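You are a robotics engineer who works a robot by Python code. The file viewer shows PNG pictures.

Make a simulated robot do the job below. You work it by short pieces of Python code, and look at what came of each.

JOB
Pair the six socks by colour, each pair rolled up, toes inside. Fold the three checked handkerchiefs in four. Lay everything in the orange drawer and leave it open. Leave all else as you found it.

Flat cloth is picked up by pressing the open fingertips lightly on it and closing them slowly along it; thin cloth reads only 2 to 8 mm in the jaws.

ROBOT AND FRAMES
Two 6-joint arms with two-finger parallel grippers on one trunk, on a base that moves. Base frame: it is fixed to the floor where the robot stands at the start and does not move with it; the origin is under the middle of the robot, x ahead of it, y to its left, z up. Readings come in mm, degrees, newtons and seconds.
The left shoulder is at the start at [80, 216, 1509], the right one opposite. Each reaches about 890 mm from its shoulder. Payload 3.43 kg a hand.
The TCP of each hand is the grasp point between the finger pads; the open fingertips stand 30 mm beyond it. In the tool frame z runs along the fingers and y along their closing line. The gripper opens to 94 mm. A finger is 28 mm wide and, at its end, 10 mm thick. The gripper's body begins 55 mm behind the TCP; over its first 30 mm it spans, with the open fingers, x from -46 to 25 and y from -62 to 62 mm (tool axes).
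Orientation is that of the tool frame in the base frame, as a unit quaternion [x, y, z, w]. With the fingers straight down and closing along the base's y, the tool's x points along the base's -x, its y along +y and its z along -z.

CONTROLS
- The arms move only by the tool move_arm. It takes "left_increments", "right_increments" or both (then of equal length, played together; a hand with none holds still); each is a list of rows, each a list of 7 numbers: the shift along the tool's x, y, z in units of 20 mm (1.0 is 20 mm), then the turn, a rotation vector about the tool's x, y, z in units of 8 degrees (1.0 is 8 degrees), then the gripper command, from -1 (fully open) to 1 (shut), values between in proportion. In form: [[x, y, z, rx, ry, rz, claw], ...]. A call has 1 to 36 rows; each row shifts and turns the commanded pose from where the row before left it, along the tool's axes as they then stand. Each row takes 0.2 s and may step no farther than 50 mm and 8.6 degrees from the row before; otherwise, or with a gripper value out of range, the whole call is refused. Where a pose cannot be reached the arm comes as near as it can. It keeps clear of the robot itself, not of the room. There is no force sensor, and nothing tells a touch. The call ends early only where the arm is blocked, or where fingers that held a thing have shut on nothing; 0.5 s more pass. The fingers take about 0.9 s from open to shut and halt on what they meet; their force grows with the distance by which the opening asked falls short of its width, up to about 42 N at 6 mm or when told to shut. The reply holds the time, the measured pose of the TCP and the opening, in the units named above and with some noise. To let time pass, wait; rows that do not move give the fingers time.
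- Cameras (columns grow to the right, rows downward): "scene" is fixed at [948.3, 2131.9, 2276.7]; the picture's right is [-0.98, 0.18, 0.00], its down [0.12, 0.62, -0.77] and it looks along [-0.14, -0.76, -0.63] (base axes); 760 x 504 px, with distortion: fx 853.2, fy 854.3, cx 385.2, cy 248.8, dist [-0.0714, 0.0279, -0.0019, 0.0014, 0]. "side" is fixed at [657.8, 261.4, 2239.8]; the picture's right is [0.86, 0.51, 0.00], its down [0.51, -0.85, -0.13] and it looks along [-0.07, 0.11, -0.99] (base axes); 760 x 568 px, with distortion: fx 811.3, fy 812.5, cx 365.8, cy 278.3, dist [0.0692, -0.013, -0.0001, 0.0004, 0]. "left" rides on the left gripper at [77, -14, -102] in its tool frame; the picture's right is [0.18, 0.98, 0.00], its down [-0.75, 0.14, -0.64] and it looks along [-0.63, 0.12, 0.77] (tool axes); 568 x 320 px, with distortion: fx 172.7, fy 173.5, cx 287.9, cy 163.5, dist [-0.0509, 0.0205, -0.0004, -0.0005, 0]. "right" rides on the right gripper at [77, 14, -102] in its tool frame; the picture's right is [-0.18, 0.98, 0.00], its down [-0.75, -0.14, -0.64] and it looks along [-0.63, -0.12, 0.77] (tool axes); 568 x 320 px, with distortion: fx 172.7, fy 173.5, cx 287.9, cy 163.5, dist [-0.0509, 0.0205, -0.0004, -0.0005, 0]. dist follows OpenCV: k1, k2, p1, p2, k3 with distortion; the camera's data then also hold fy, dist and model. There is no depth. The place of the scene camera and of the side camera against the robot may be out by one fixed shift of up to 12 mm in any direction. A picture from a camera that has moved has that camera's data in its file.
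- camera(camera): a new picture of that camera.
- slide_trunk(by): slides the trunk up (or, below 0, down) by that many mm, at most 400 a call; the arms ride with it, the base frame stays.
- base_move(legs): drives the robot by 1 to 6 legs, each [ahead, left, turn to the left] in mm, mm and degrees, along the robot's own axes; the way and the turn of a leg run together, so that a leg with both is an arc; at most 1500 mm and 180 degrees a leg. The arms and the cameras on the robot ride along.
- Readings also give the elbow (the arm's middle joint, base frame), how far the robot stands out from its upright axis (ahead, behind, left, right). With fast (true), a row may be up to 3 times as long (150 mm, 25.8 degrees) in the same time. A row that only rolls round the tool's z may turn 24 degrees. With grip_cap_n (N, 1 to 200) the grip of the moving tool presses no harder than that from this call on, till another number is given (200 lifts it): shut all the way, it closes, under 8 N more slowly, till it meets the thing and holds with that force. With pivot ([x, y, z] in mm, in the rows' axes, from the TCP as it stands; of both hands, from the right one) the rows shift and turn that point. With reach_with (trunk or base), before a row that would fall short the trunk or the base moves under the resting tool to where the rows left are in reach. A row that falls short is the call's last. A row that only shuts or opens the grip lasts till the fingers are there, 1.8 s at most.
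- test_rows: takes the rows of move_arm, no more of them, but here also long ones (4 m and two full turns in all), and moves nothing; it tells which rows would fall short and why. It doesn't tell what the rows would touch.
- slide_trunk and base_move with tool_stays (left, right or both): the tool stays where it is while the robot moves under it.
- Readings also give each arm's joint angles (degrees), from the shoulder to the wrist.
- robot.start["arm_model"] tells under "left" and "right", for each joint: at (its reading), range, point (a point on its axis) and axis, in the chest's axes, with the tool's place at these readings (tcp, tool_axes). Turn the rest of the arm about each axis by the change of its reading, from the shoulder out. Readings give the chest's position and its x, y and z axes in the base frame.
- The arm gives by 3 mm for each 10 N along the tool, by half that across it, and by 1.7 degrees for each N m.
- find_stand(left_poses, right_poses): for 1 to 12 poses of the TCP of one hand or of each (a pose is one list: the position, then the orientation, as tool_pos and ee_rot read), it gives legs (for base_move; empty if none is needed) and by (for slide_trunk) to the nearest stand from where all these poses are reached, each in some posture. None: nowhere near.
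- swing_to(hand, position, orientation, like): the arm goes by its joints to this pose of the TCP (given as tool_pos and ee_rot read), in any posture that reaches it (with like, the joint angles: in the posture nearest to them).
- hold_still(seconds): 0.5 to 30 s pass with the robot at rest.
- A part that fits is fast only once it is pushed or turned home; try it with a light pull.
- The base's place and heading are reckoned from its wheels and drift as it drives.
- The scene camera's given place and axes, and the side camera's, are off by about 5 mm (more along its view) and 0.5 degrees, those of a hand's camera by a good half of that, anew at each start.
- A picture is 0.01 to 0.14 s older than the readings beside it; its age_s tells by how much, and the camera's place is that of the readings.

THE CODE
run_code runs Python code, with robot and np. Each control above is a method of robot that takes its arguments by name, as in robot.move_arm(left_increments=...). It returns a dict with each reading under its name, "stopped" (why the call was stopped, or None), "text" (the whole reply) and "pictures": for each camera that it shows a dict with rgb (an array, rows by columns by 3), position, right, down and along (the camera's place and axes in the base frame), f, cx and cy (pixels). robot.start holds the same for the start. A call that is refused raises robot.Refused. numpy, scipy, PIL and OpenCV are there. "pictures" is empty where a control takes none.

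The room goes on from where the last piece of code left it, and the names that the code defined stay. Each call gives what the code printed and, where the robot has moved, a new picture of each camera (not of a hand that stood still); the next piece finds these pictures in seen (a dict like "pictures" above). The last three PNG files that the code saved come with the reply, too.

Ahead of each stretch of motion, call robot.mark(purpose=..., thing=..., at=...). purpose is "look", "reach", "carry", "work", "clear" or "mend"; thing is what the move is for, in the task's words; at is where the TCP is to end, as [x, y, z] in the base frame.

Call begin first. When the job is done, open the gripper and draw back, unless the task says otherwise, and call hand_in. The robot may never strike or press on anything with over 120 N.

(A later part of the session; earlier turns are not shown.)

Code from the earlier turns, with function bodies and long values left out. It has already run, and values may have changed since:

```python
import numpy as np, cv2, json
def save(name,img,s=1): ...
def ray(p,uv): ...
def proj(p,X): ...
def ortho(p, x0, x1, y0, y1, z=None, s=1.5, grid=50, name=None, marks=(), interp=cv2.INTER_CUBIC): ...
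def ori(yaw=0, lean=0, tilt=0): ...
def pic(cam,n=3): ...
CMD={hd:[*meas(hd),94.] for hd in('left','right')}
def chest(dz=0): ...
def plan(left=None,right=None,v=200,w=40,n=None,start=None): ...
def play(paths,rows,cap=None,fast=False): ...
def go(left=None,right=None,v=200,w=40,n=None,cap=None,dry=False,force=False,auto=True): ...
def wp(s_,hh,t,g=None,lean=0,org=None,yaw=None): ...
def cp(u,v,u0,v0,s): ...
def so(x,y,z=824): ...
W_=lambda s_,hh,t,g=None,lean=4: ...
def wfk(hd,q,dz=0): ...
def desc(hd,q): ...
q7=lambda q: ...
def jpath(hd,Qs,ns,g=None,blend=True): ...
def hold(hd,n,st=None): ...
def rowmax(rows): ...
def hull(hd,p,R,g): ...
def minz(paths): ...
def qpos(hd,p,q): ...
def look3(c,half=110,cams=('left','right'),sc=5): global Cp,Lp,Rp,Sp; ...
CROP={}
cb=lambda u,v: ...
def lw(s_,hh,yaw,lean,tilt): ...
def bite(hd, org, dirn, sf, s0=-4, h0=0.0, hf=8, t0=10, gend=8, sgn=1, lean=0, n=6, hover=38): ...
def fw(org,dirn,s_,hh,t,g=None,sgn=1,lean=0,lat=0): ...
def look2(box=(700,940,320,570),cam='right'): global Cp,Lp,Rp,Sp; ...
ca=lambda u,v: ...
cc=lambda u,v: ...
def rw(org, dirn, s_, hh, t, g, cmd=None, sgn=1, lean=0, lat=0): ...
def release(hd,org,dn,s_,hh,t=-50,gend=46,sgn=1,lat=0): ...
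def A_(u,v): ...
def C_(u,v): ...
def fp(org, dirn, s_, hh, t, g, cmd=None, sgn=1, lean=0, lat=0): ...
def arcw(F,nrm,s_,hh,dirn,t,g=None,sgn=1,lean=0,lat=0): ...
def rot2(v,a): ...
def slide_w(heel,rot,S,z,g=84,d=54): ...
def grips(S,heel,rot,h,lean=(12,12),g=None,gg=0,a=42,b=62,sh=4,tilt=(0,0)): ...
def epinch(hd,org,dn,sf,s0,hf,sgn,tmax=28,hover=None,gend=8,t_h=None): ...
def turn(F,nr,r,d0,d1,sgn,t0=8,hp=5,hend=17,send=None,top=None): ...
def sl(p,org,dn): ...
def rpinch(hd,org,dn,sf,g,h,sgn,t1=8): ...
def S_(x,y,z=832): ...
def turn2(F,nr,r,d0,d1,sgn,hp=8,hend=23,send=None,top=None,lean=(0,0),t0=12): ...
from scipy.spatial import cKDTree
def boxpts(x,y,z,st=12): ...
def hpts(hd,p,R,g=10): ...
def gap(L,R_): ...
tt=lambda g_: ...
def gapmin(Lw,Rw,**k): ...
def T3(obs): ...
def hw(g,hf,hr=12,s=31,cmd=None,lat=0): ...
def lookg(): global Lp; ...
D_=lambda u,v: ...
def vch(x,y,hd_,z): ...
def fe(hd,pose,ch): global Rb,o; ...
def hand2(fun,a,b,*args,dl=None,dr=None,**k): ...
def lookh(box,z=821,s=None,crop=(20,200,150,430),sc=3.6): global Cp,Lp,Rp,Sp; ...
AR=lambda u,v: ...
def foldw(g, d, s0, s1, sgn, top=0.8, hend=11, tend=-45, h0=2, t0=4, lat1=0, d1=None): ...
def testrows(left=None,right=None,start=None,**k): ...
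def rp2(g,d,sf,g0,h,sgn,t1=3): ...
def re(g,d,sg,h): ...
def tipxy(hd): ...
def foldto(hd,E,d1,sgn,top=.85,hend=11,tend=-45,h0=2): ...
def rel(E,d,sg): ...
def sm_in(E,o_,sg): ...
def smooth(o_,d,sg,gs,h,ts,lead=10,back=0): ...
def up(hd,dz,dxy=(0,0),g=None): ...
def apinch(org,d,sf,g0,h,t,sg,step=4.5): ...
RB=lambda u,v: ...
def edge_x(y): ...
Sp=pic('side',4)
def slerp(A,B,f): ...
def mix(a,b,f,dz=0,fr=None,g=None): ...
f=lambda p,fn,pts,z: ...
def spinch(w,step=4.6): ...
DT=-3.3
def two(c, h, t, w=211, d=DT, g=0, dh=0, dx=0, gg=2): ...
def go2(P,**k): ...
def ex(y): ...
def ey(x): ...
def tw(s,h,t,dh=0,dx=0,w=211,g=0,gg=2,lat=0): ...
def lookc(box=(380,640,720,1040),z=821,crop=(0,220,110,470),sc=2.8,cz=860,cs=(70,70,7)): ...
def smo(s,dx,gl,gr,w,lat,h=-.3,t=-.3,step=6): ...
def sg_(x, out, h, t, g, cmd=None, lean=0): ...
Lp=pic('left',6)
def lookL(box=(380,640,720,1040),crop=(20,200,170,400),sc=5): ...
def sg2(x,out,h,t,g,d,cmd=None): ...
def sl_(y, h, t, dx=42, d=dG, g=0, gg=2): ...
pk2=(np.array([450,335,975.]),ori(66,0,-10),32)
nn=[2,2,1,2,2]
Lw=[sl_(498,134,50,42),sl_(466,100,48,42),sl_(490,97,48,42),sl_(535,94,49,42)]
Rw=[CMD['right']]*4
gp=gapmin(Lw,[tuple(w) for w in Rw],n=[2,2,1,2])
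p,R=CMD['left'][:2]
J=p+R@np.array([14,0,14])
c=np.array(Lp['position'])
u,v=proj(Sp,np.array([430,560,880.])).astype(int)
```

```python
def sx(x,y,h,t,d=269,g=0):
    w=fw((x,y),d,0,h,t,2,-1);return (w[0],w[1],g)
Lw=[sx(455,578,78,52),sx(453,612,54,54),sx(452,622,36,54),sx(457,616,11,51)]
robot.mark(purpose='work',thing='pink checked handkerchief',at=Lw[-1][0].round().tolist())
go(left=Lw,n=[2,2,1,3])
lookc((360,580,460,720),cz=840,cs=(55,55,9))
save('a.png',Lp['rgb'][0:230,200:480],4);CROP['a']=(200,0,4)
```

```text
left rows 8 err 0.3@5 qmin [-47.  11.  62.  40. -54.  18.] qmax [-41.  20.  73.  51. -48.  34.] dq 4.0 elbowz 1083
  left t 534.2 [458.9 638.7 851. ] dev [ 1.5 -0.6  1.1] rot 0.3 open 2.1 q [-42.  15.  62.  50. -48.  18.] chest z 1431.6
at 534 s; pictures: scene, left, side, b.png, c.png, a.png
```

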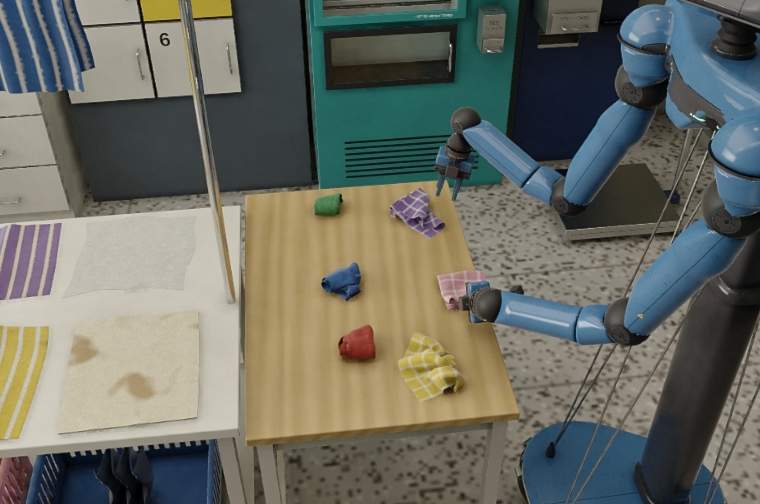

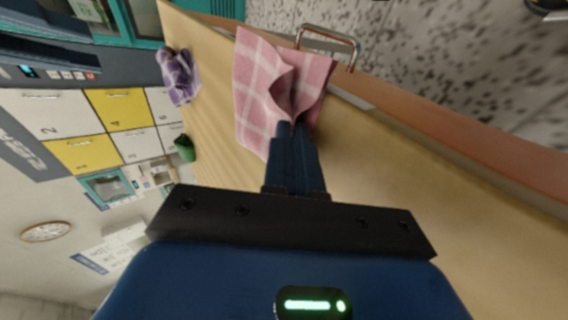

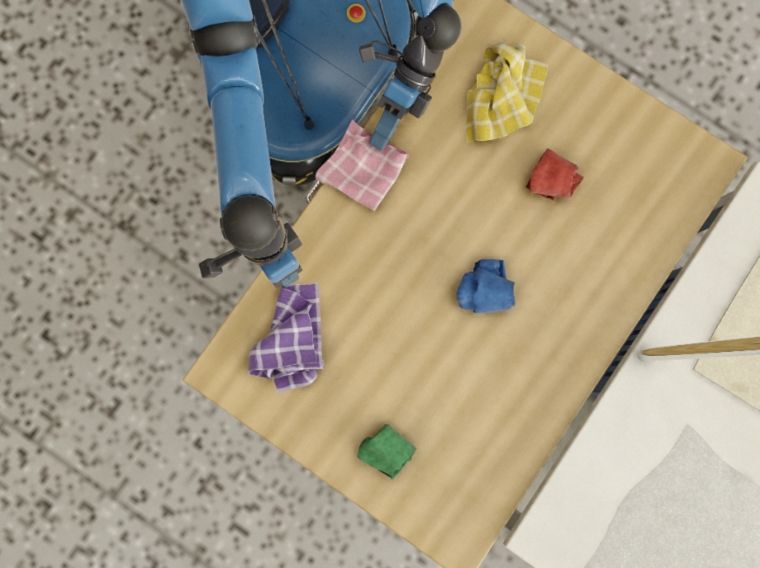

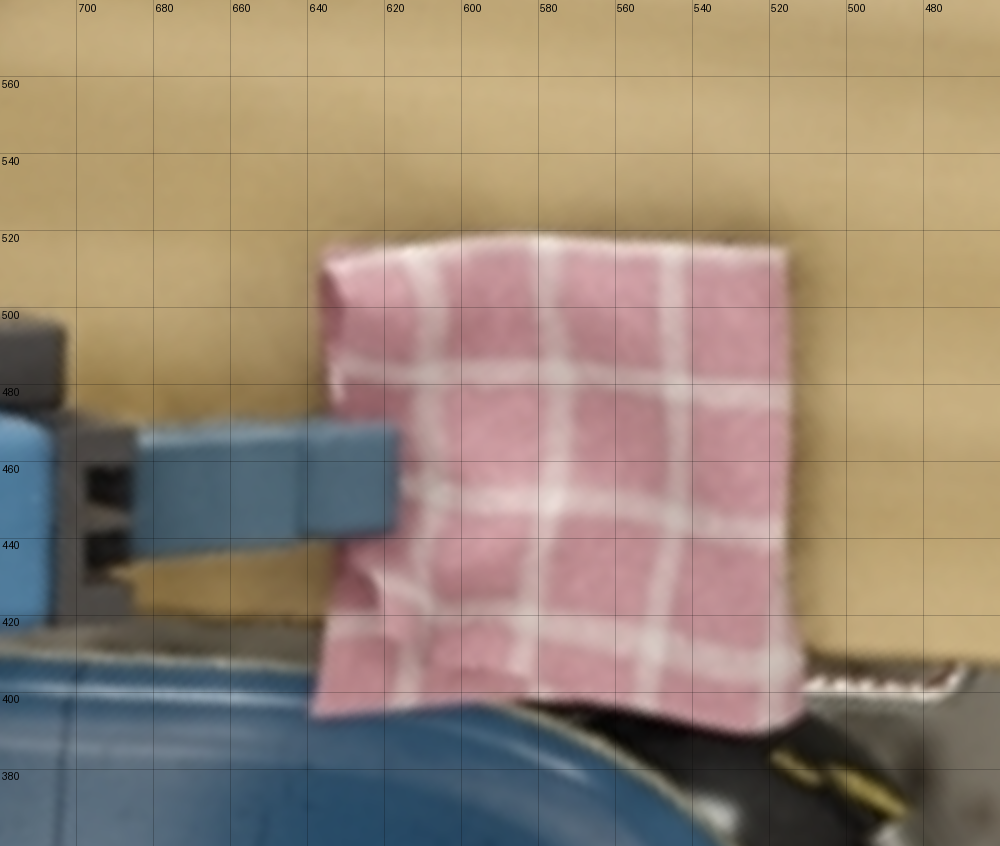

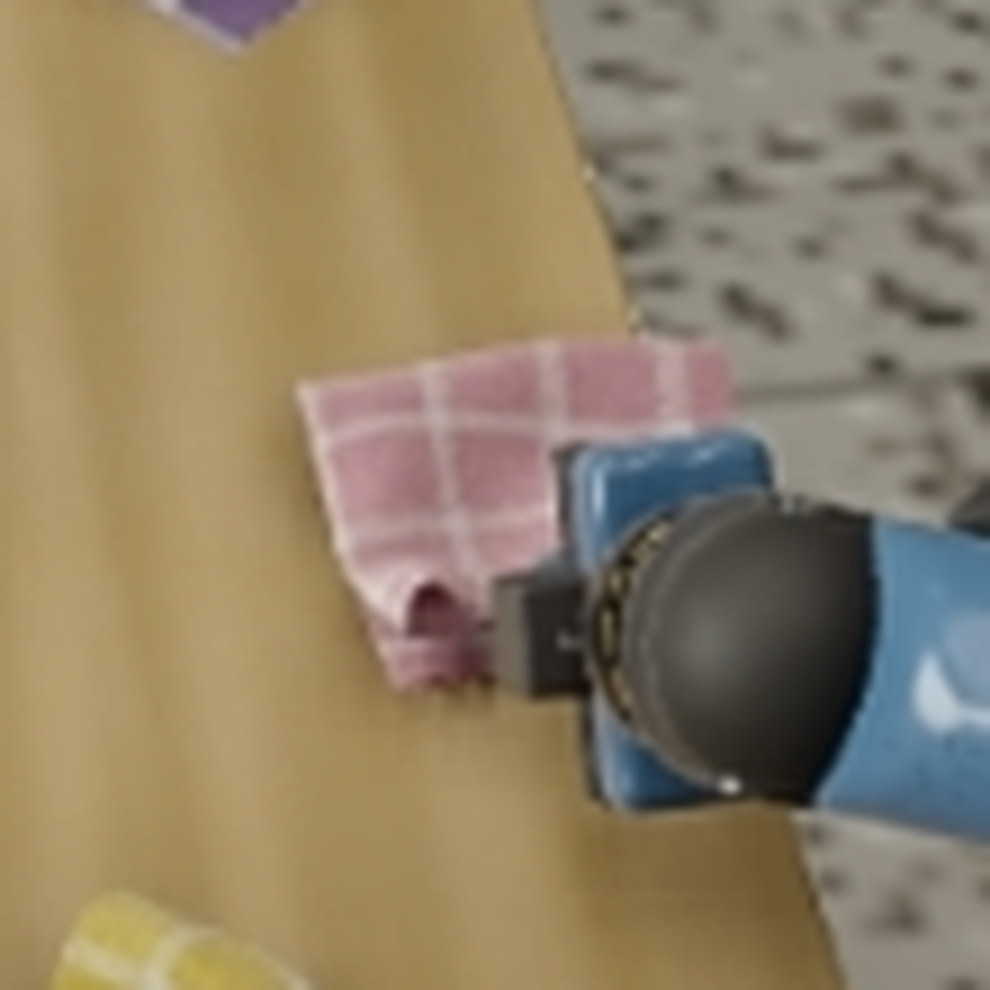

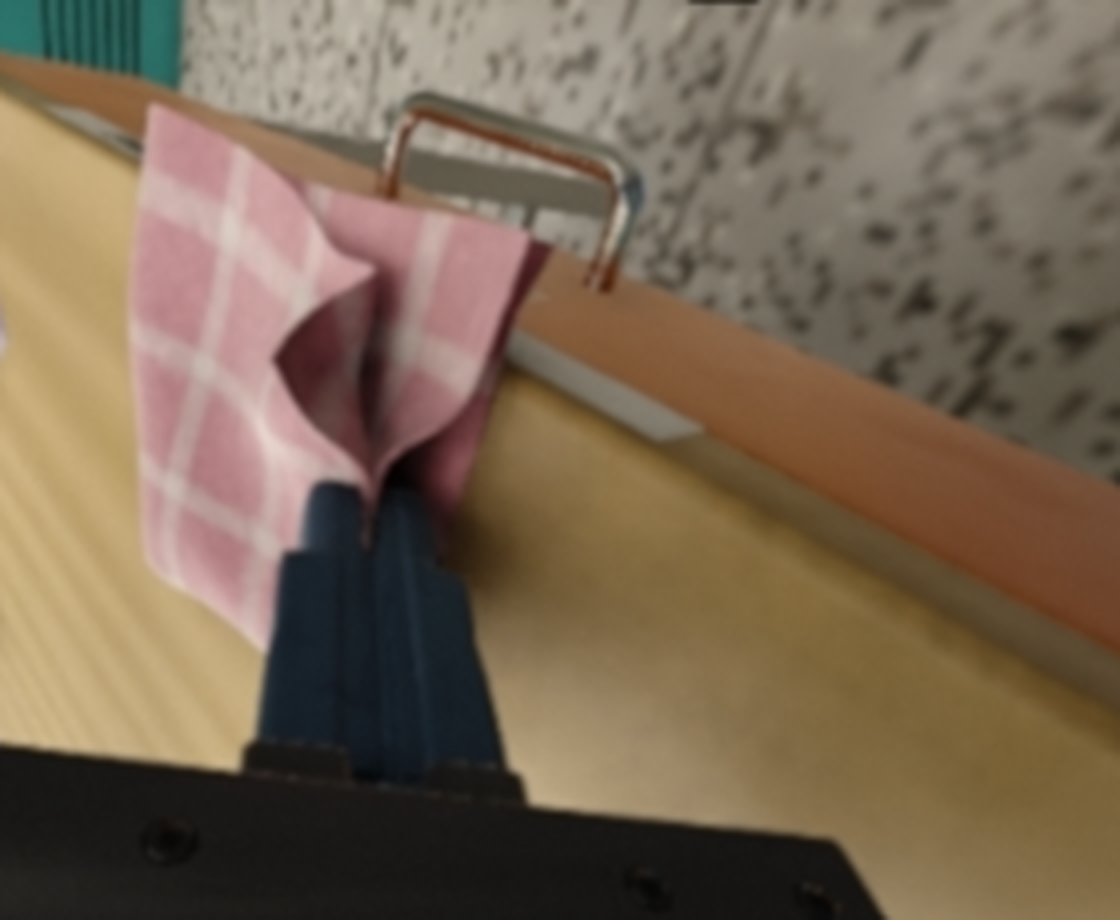

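```python
E=np.array([457,616.])
Lw=[rw(E,269,-1,10.5,51,2,14,-1),rw(E,269,-6,10.5,51,14,20,-1),rw(E,269,-24,12,51,20,26,-1)]
robot.mark(purpose='clear',thing='pink checked handkerchief',at=Lw[-1][0].round().tolist())
go(left=Lw,n=[1,1,2])
cl=CMD['left'];vL=(np.array([505,850,935.]),ori(-12,8,0),34)
Lw=[mix(cl,vL,.15,25,.1,30),mix(cl,vL,.6,25,.6,34),vL]
vR=(np.array([545,665,925.]),ori(34,10,0),34);cr=CMD['right']
Rw=[mix(cr,vR,.15,0),mix(cr,vR,.55,10),vR]
nn=[2,4,4];gp=gapmin(Lw,Rw,n=nn);print(gp);assert gp.min()>30
robot.mark(purpose='reach',thing='yellow checked handkerchief',at=[630,890,870])
go(left=Lw,right=Rw,n=nn)
lookc((360,700,480,940),cz=840,cs=(75,85,6))
```

```text
left rows 4 err 0.1@2 qmin [-42.  12.  62.  48. -51.  19.] qmax [-40.  14.  67.  49. -48.  20.] dq 2.0 elbowz 1084
  left t 535.9 [459.1 655.8 859.7] dev [ 1.4 -1.2  1. ] rot 0.2 open 25.9 q [-40.  12.  67.  48. -52.  20.] chest z 1431.6
[251. 225. 208. 186. 165. 143. 121.  96.  72.  55.  47.]
left rows 11 err 0.0@2 qmin [ -39.    7.   73.   -3. -100.   24.] qmax [-33.  10. 100.  43. -56.  33.] dq 7.0 elbowz 1077
right rows 11 err 0.2@10 qmin [   0.    4.  101.    4. -106. -108.] qmax [ 43.  12. 108.   6. -98. -36.] dq 9.0 elbowz 1072
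  left t 538.6 [506.1 848.5 936. ] dev [ 1.1 -1.5  1. ] rot 0.2 open 34.0 q [ -34.    8.   99.   -4. -100.   24.] chest z 1431.6
  right t 538.6 [544.  663.3 926.4] dev [-1.  -1.7  1.4] rot 0.2 open 32.4 q [  0.   5. 102.   6. -99. -36.] chest z 1431.6
at 539 s; pictures: scene, right, left, side, a.png, b.png, c.png
```

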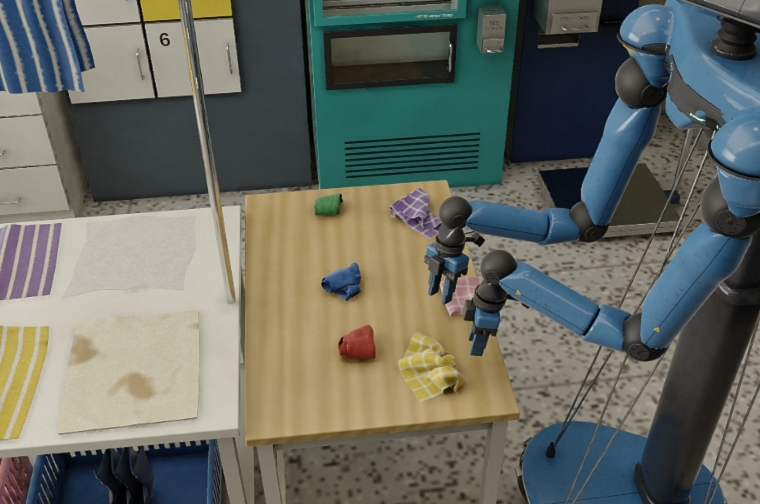

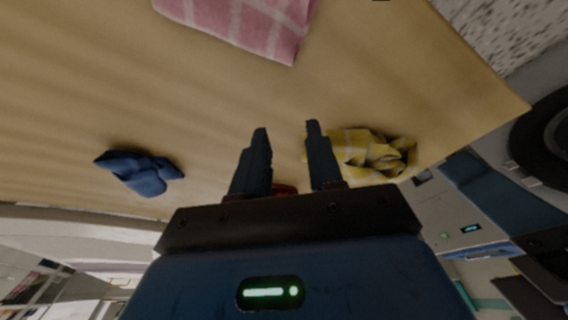

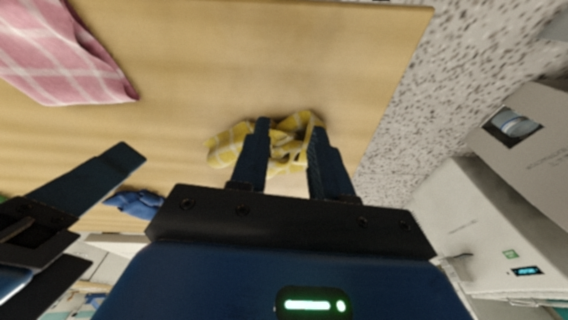

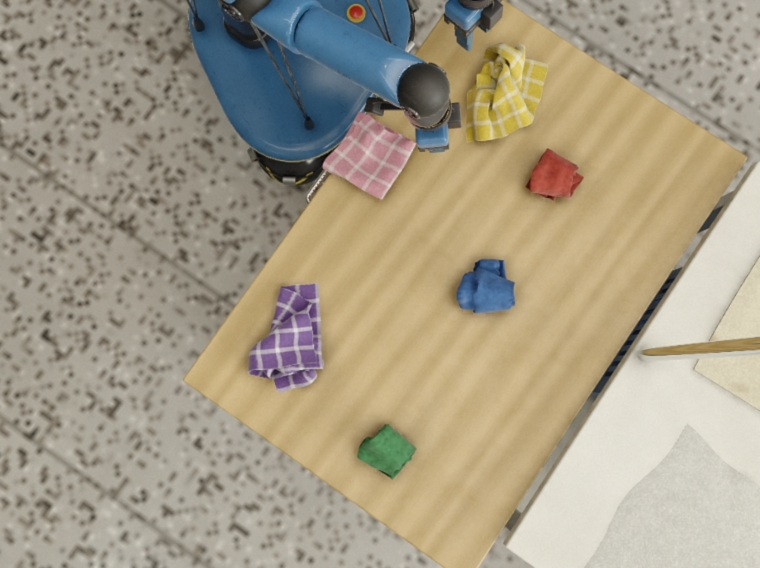

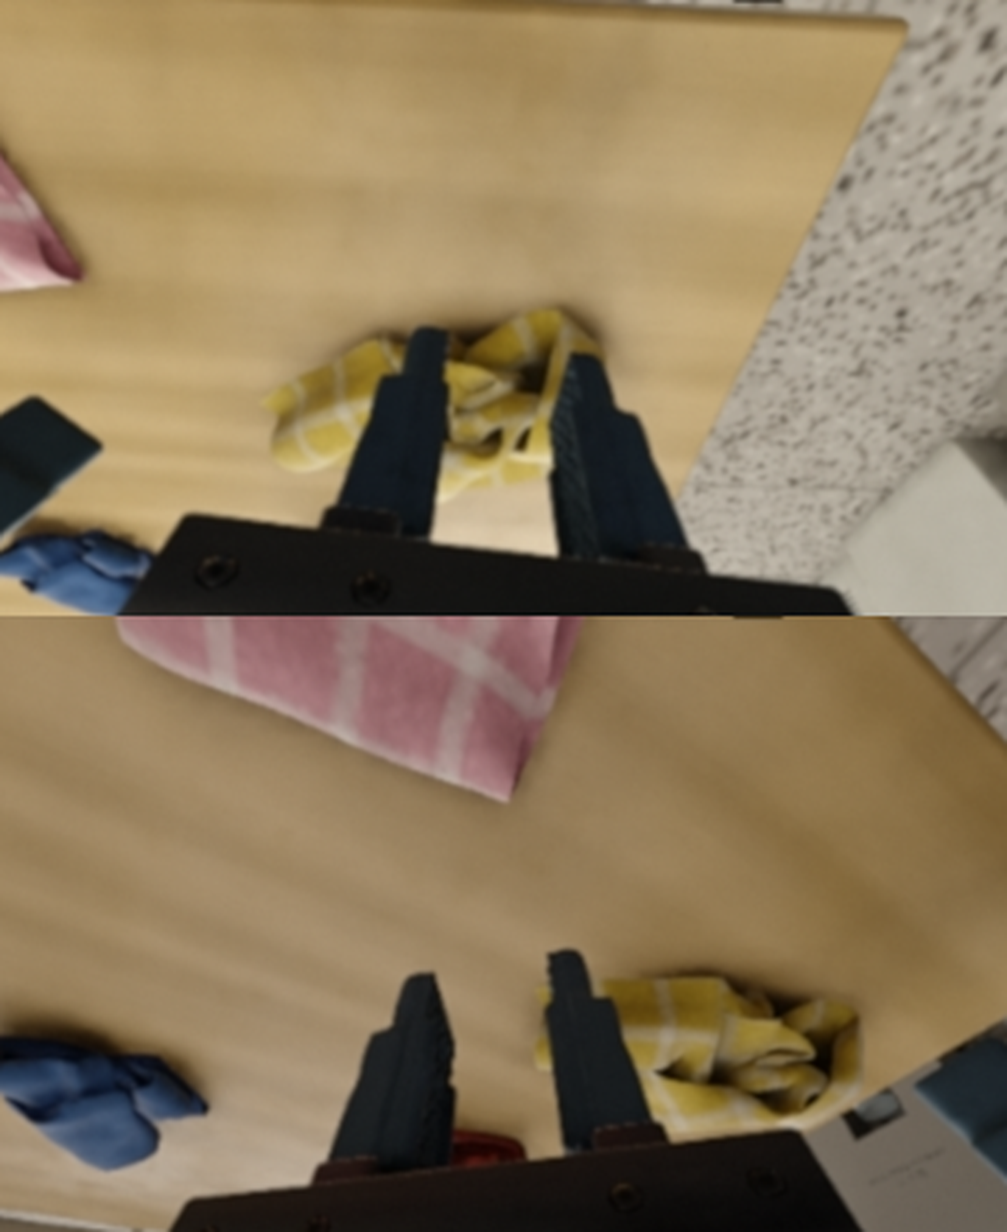

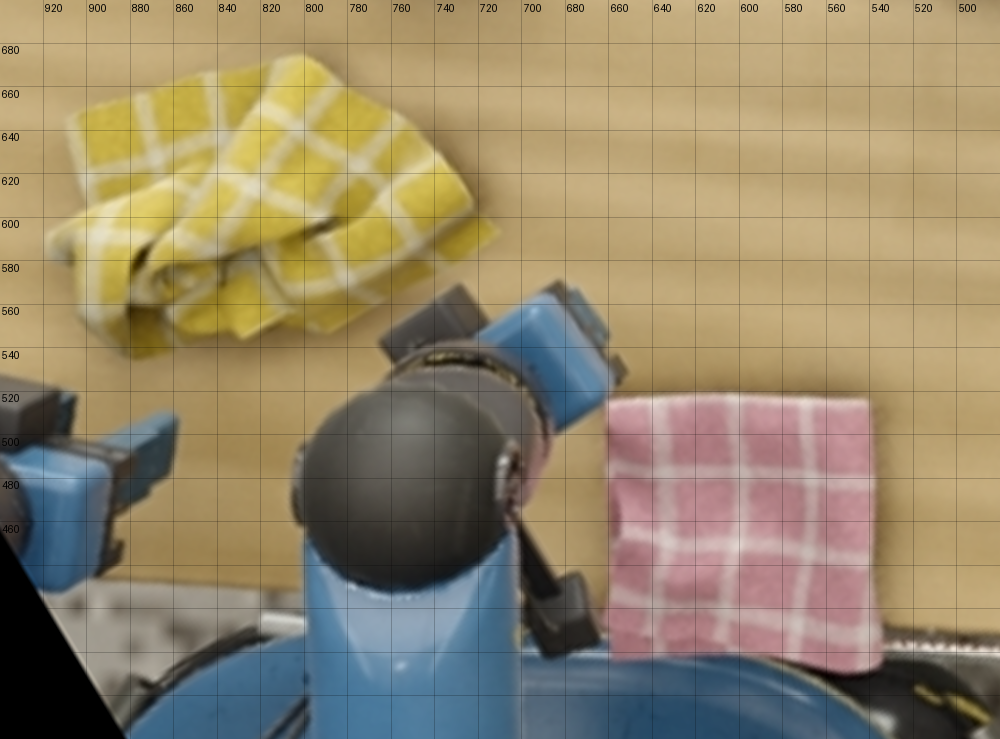

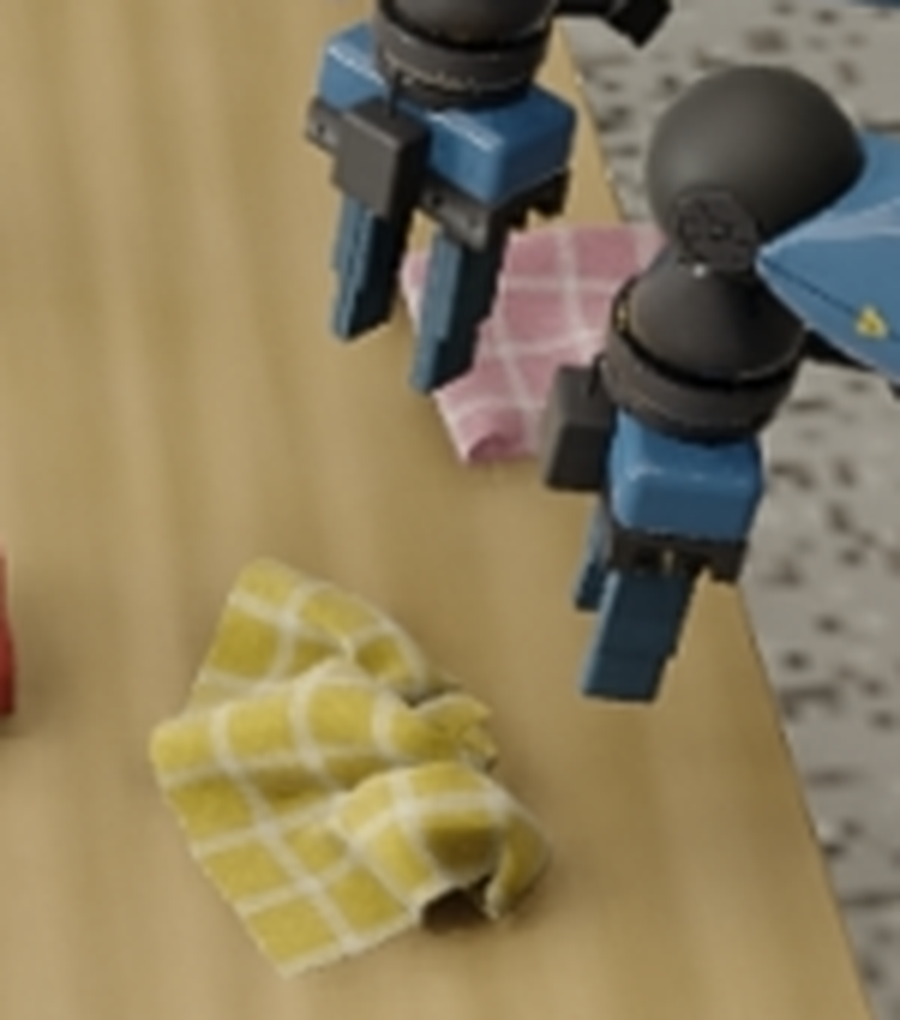

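```python
Sp=pic('side',12);Lp=pic('left',8);Rp=pic('right',8)
ortho(Sp,520,700,690,930,z=830,s=4.6,grid=20,name='b.png')
def enh(a): a=a.astype(float);lo,hi=np.percentile(a,[1,99]);return np.clip((a-lo)/(hi-lo),0,1)**.85*255
save('a.png',enh(Lp['rgb'][100:185,195:340]),7.5);save('c.png',enh(Rp['rgb'][115:195,295:425]),8)
```

```text
at 539 s; pictures: b.png, a.png, c.png
```

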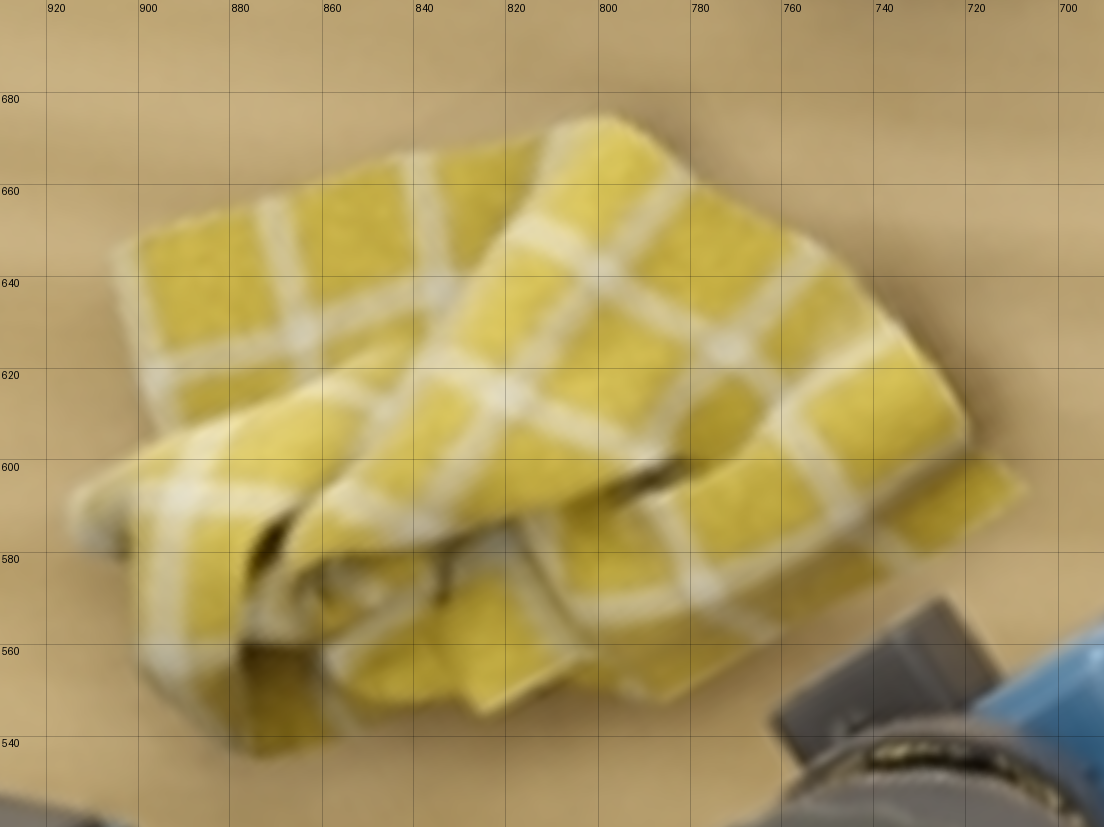

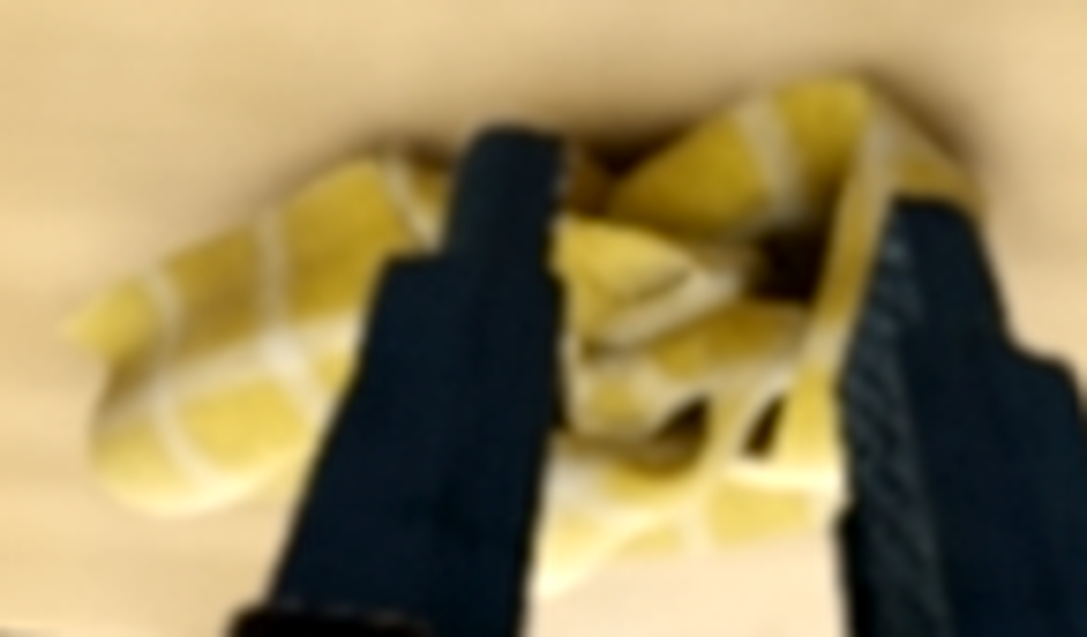

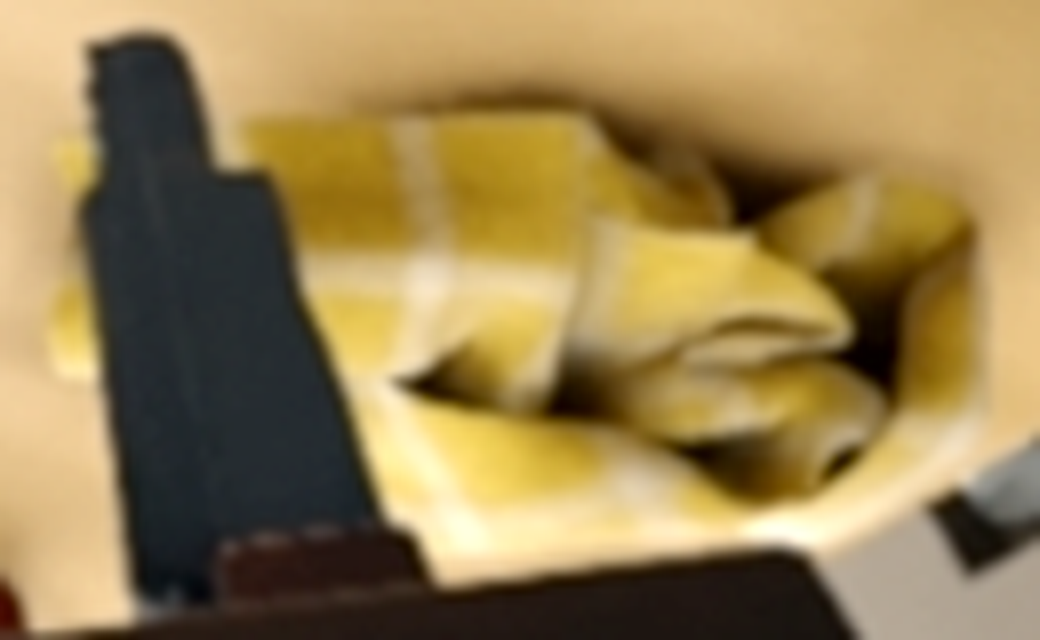

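```python
cA=np.array([637.7,878.2])
def pr_(c,d,h,t,g=20): return rw(c,d,0,h,t,g,None,-1)
ch=chest()
for nm,w in (('start',pr_(cA,286,5,52)),('end',pr_((560,969),279,5,58)),('grip',sg2(562,6,2,68,30,279)),('grip2',sg2(545,6,2,68,30,279)),('hang',sg2(560,0,225,55,2,275)),('hang45',sg2(560,0,225,45,2,275)),('near',sg2(390,5,95,60,2,270)),('near45',sg2(390,5,95,45,2,275)),('fin',sg2(525,5,10,62,2,270))):
    print(nm,fe('left',w,ch))
for nm,x,y,h,t in (('hang',545,765,215,25),('near',380,775,90,30),('near',380,775,90,40),('fin',500,770,1,0)):
    print('R',nm,fe('right',fp((x,y),DT,0,h,t,2,0,-1),ch))
```

```text
start ([-3, 16, 59, 55, -64, 2], np.float64(0.0), 1094)
end ([13, 7, 68, 59, -83, -13], np.float64(0.0), 1077)
grip ([17, 13, 50, 68, -85, -27], np.float64(0.0), 1087)
grip2 ([18, 9, 55, 68, -86, -26], np.float64(0.0), 1080)
hang ([13, 8, 107, 59, -108, 19], np.float64(0.0), 1079)
hang45 ([9, 10, 111, 50, -112, 22], np.float64(0.1), 1081)
near ([25, -16, 106, 58, -108, -12], np.float64(0.0), 1074)
near45 ([17, -21, 118, 45, -101, -1], np.float64(0.0), 1080)
fin ([16, 9, 62, 59, -92, -23], np.float64(0.1), 1079)
R hang ([-22, 4, 126, -9, -106, -73], np.float64(0.0), 1072)
R near ([-45, -30, 129, -21, -78, -44], np.float64(0.0), 1098)
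R near ([-54, -33, 127, -34, -71, -30], np.float64(0.0), 1109)
R fin ([-19, 4, 90, 0, -94, -71], np.float64(0.0), 1072)
at 539 s; pictures: none, as the robot has not moved
```

```python
lookc((460,740,660,1000))
print(CMD['left'][0],CMD['right'][0])
```

```text
[505. 850. 935.] [545. 665. 925.]
at 539 s; pictures: a.png, b.png, c.png
```

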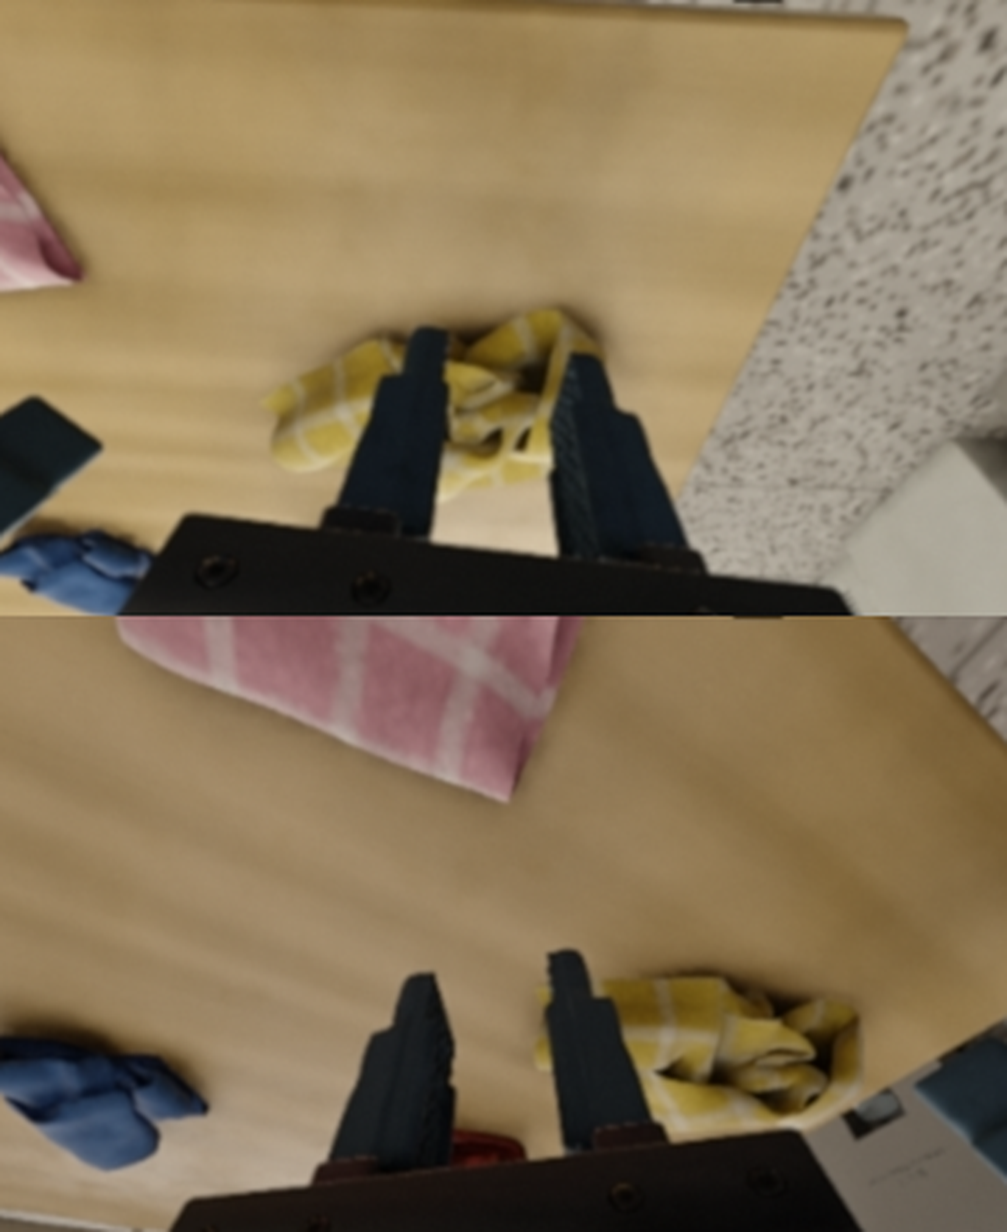

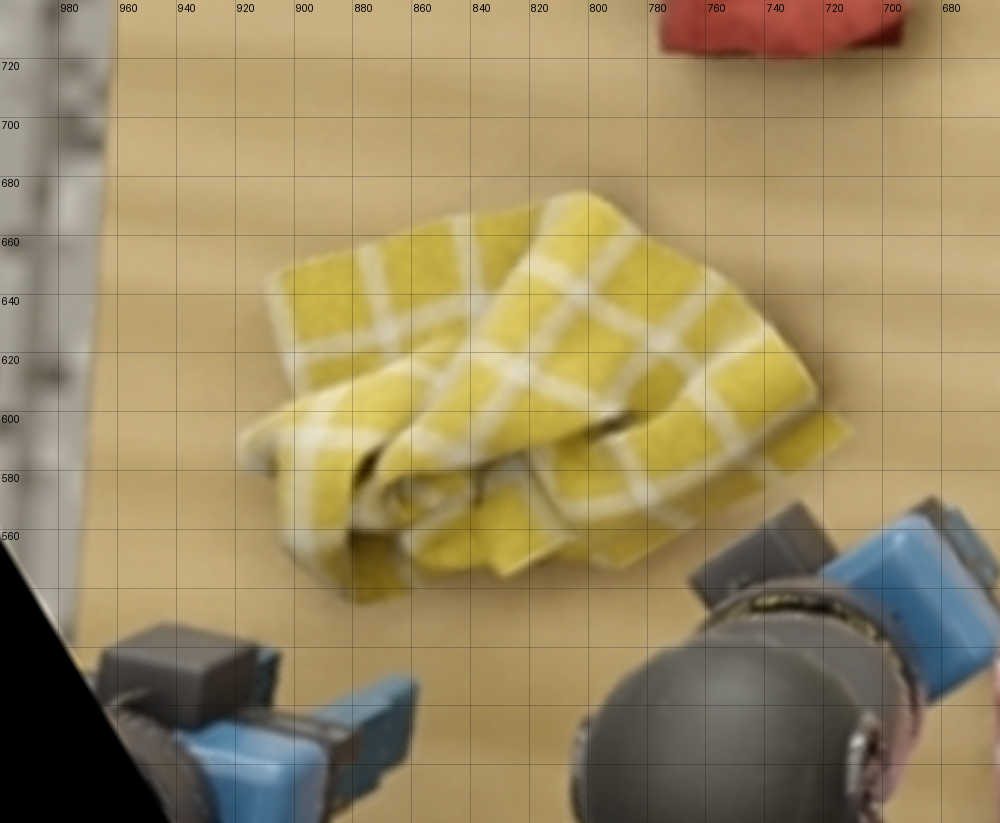

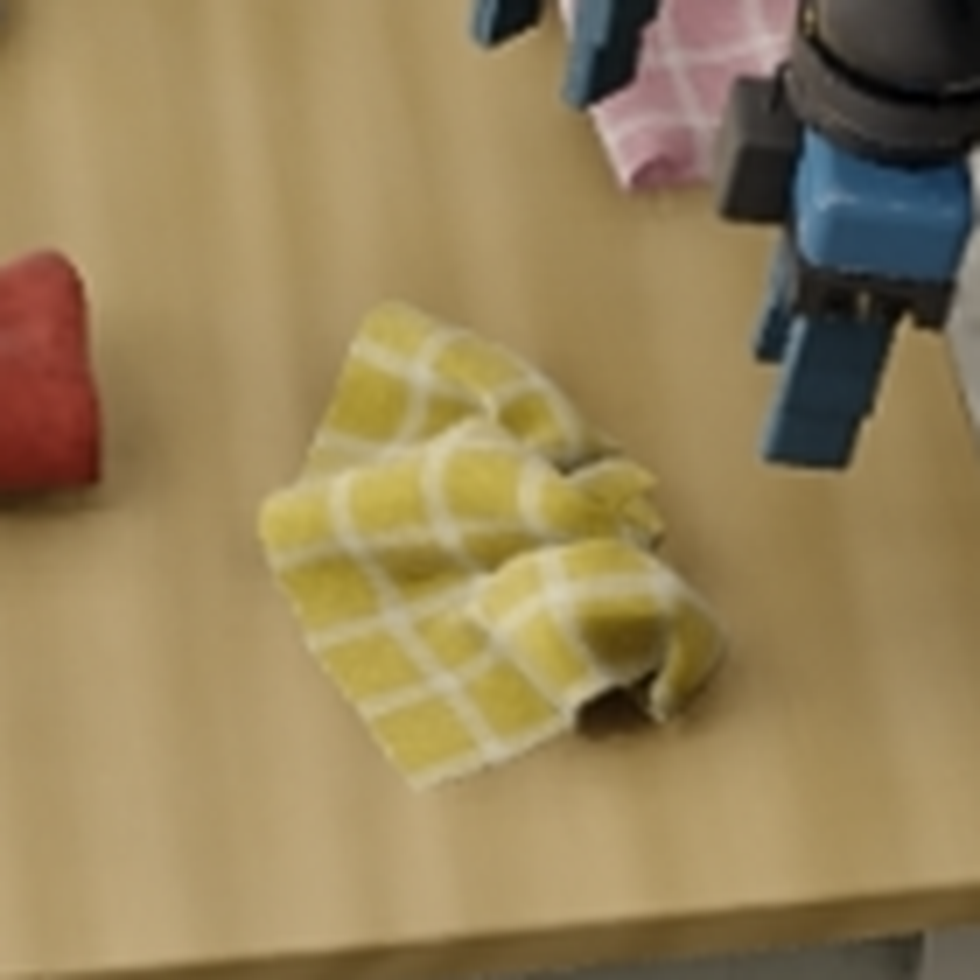

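```python
print(cA)
a0=tuple(CMD['left']);w1=pr_(cA,286,32,52);w2=pr_(cA,286,9,52);w3=pr_(cA,286,5,52)
L=[mix(a0,w1,.6,dz=22,g=26),w1,w2,w3]
print([w[0].round() for w in L])
go(left=L,n=[None,None,2,1],dry=True)
paths,_=plan(L,None,n=[None,None,2,1])
pile=np.array([[x,y,z] for x,y,z in [(590,900,856),(600,880,856),(612,860,850),(570,880,875),(560,890,860),(600,840,865),(640,815,850),(585,915,845),(575,860,875)]])
print([round(cKDTree(hpts('left',*p)).query(pile)[0].min()) for p in paths['left']])
print([round(gap(p,CMD['right'])) for p in paths['left']])
```

```text
[637.7 878.2]
[array([582., 877., 923.]), array([633., 895., 878.]), array([633., 895., 855.]), array([633., 895., 851.])]
left rows 11 err 0.2@9 qmin [-31.   6.  59.   2. -97.   2.] qmax [ -3.  16. 101.  55. -64.  25.] dq 9.0 elbowz 1076
[48, 36, 22, 15, 8, 18, 13, 19, 16, 17, 17]
[56, 72, 88, 102, 115, 133, 156, 173, 175, 178, 179]
at 539 s; pictures: none, as the robot has not moved
```

```python
L=[mix(a0,w1,.6,dz=30,g=26),w1,w2,w3]
robot.mark(purpose='reach',thing='yellow checked handkerchief',at=w3[0].round().tolist())
go(left=L,n=[None,None,2,1])
lookc((460,740,660,1000))
```

```text
left rows 11 err 0.2@9 qmin [-31.   6.  59.   2. -97.   2.] qmax [ -3.  16. 101.  55. -64.  25.] dq 10.0 elbowz 1076
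  left t 541.3 [634.5 894.8 855.9] dev [ 1.6 -0.2  4.6] rot 0.6 open 19.3 q [ -3.  16.  59.  55. -64.   2.] chest z 1431.8
at 541 s; pictures: scene, left, side, a.png, b.png, c.png
```

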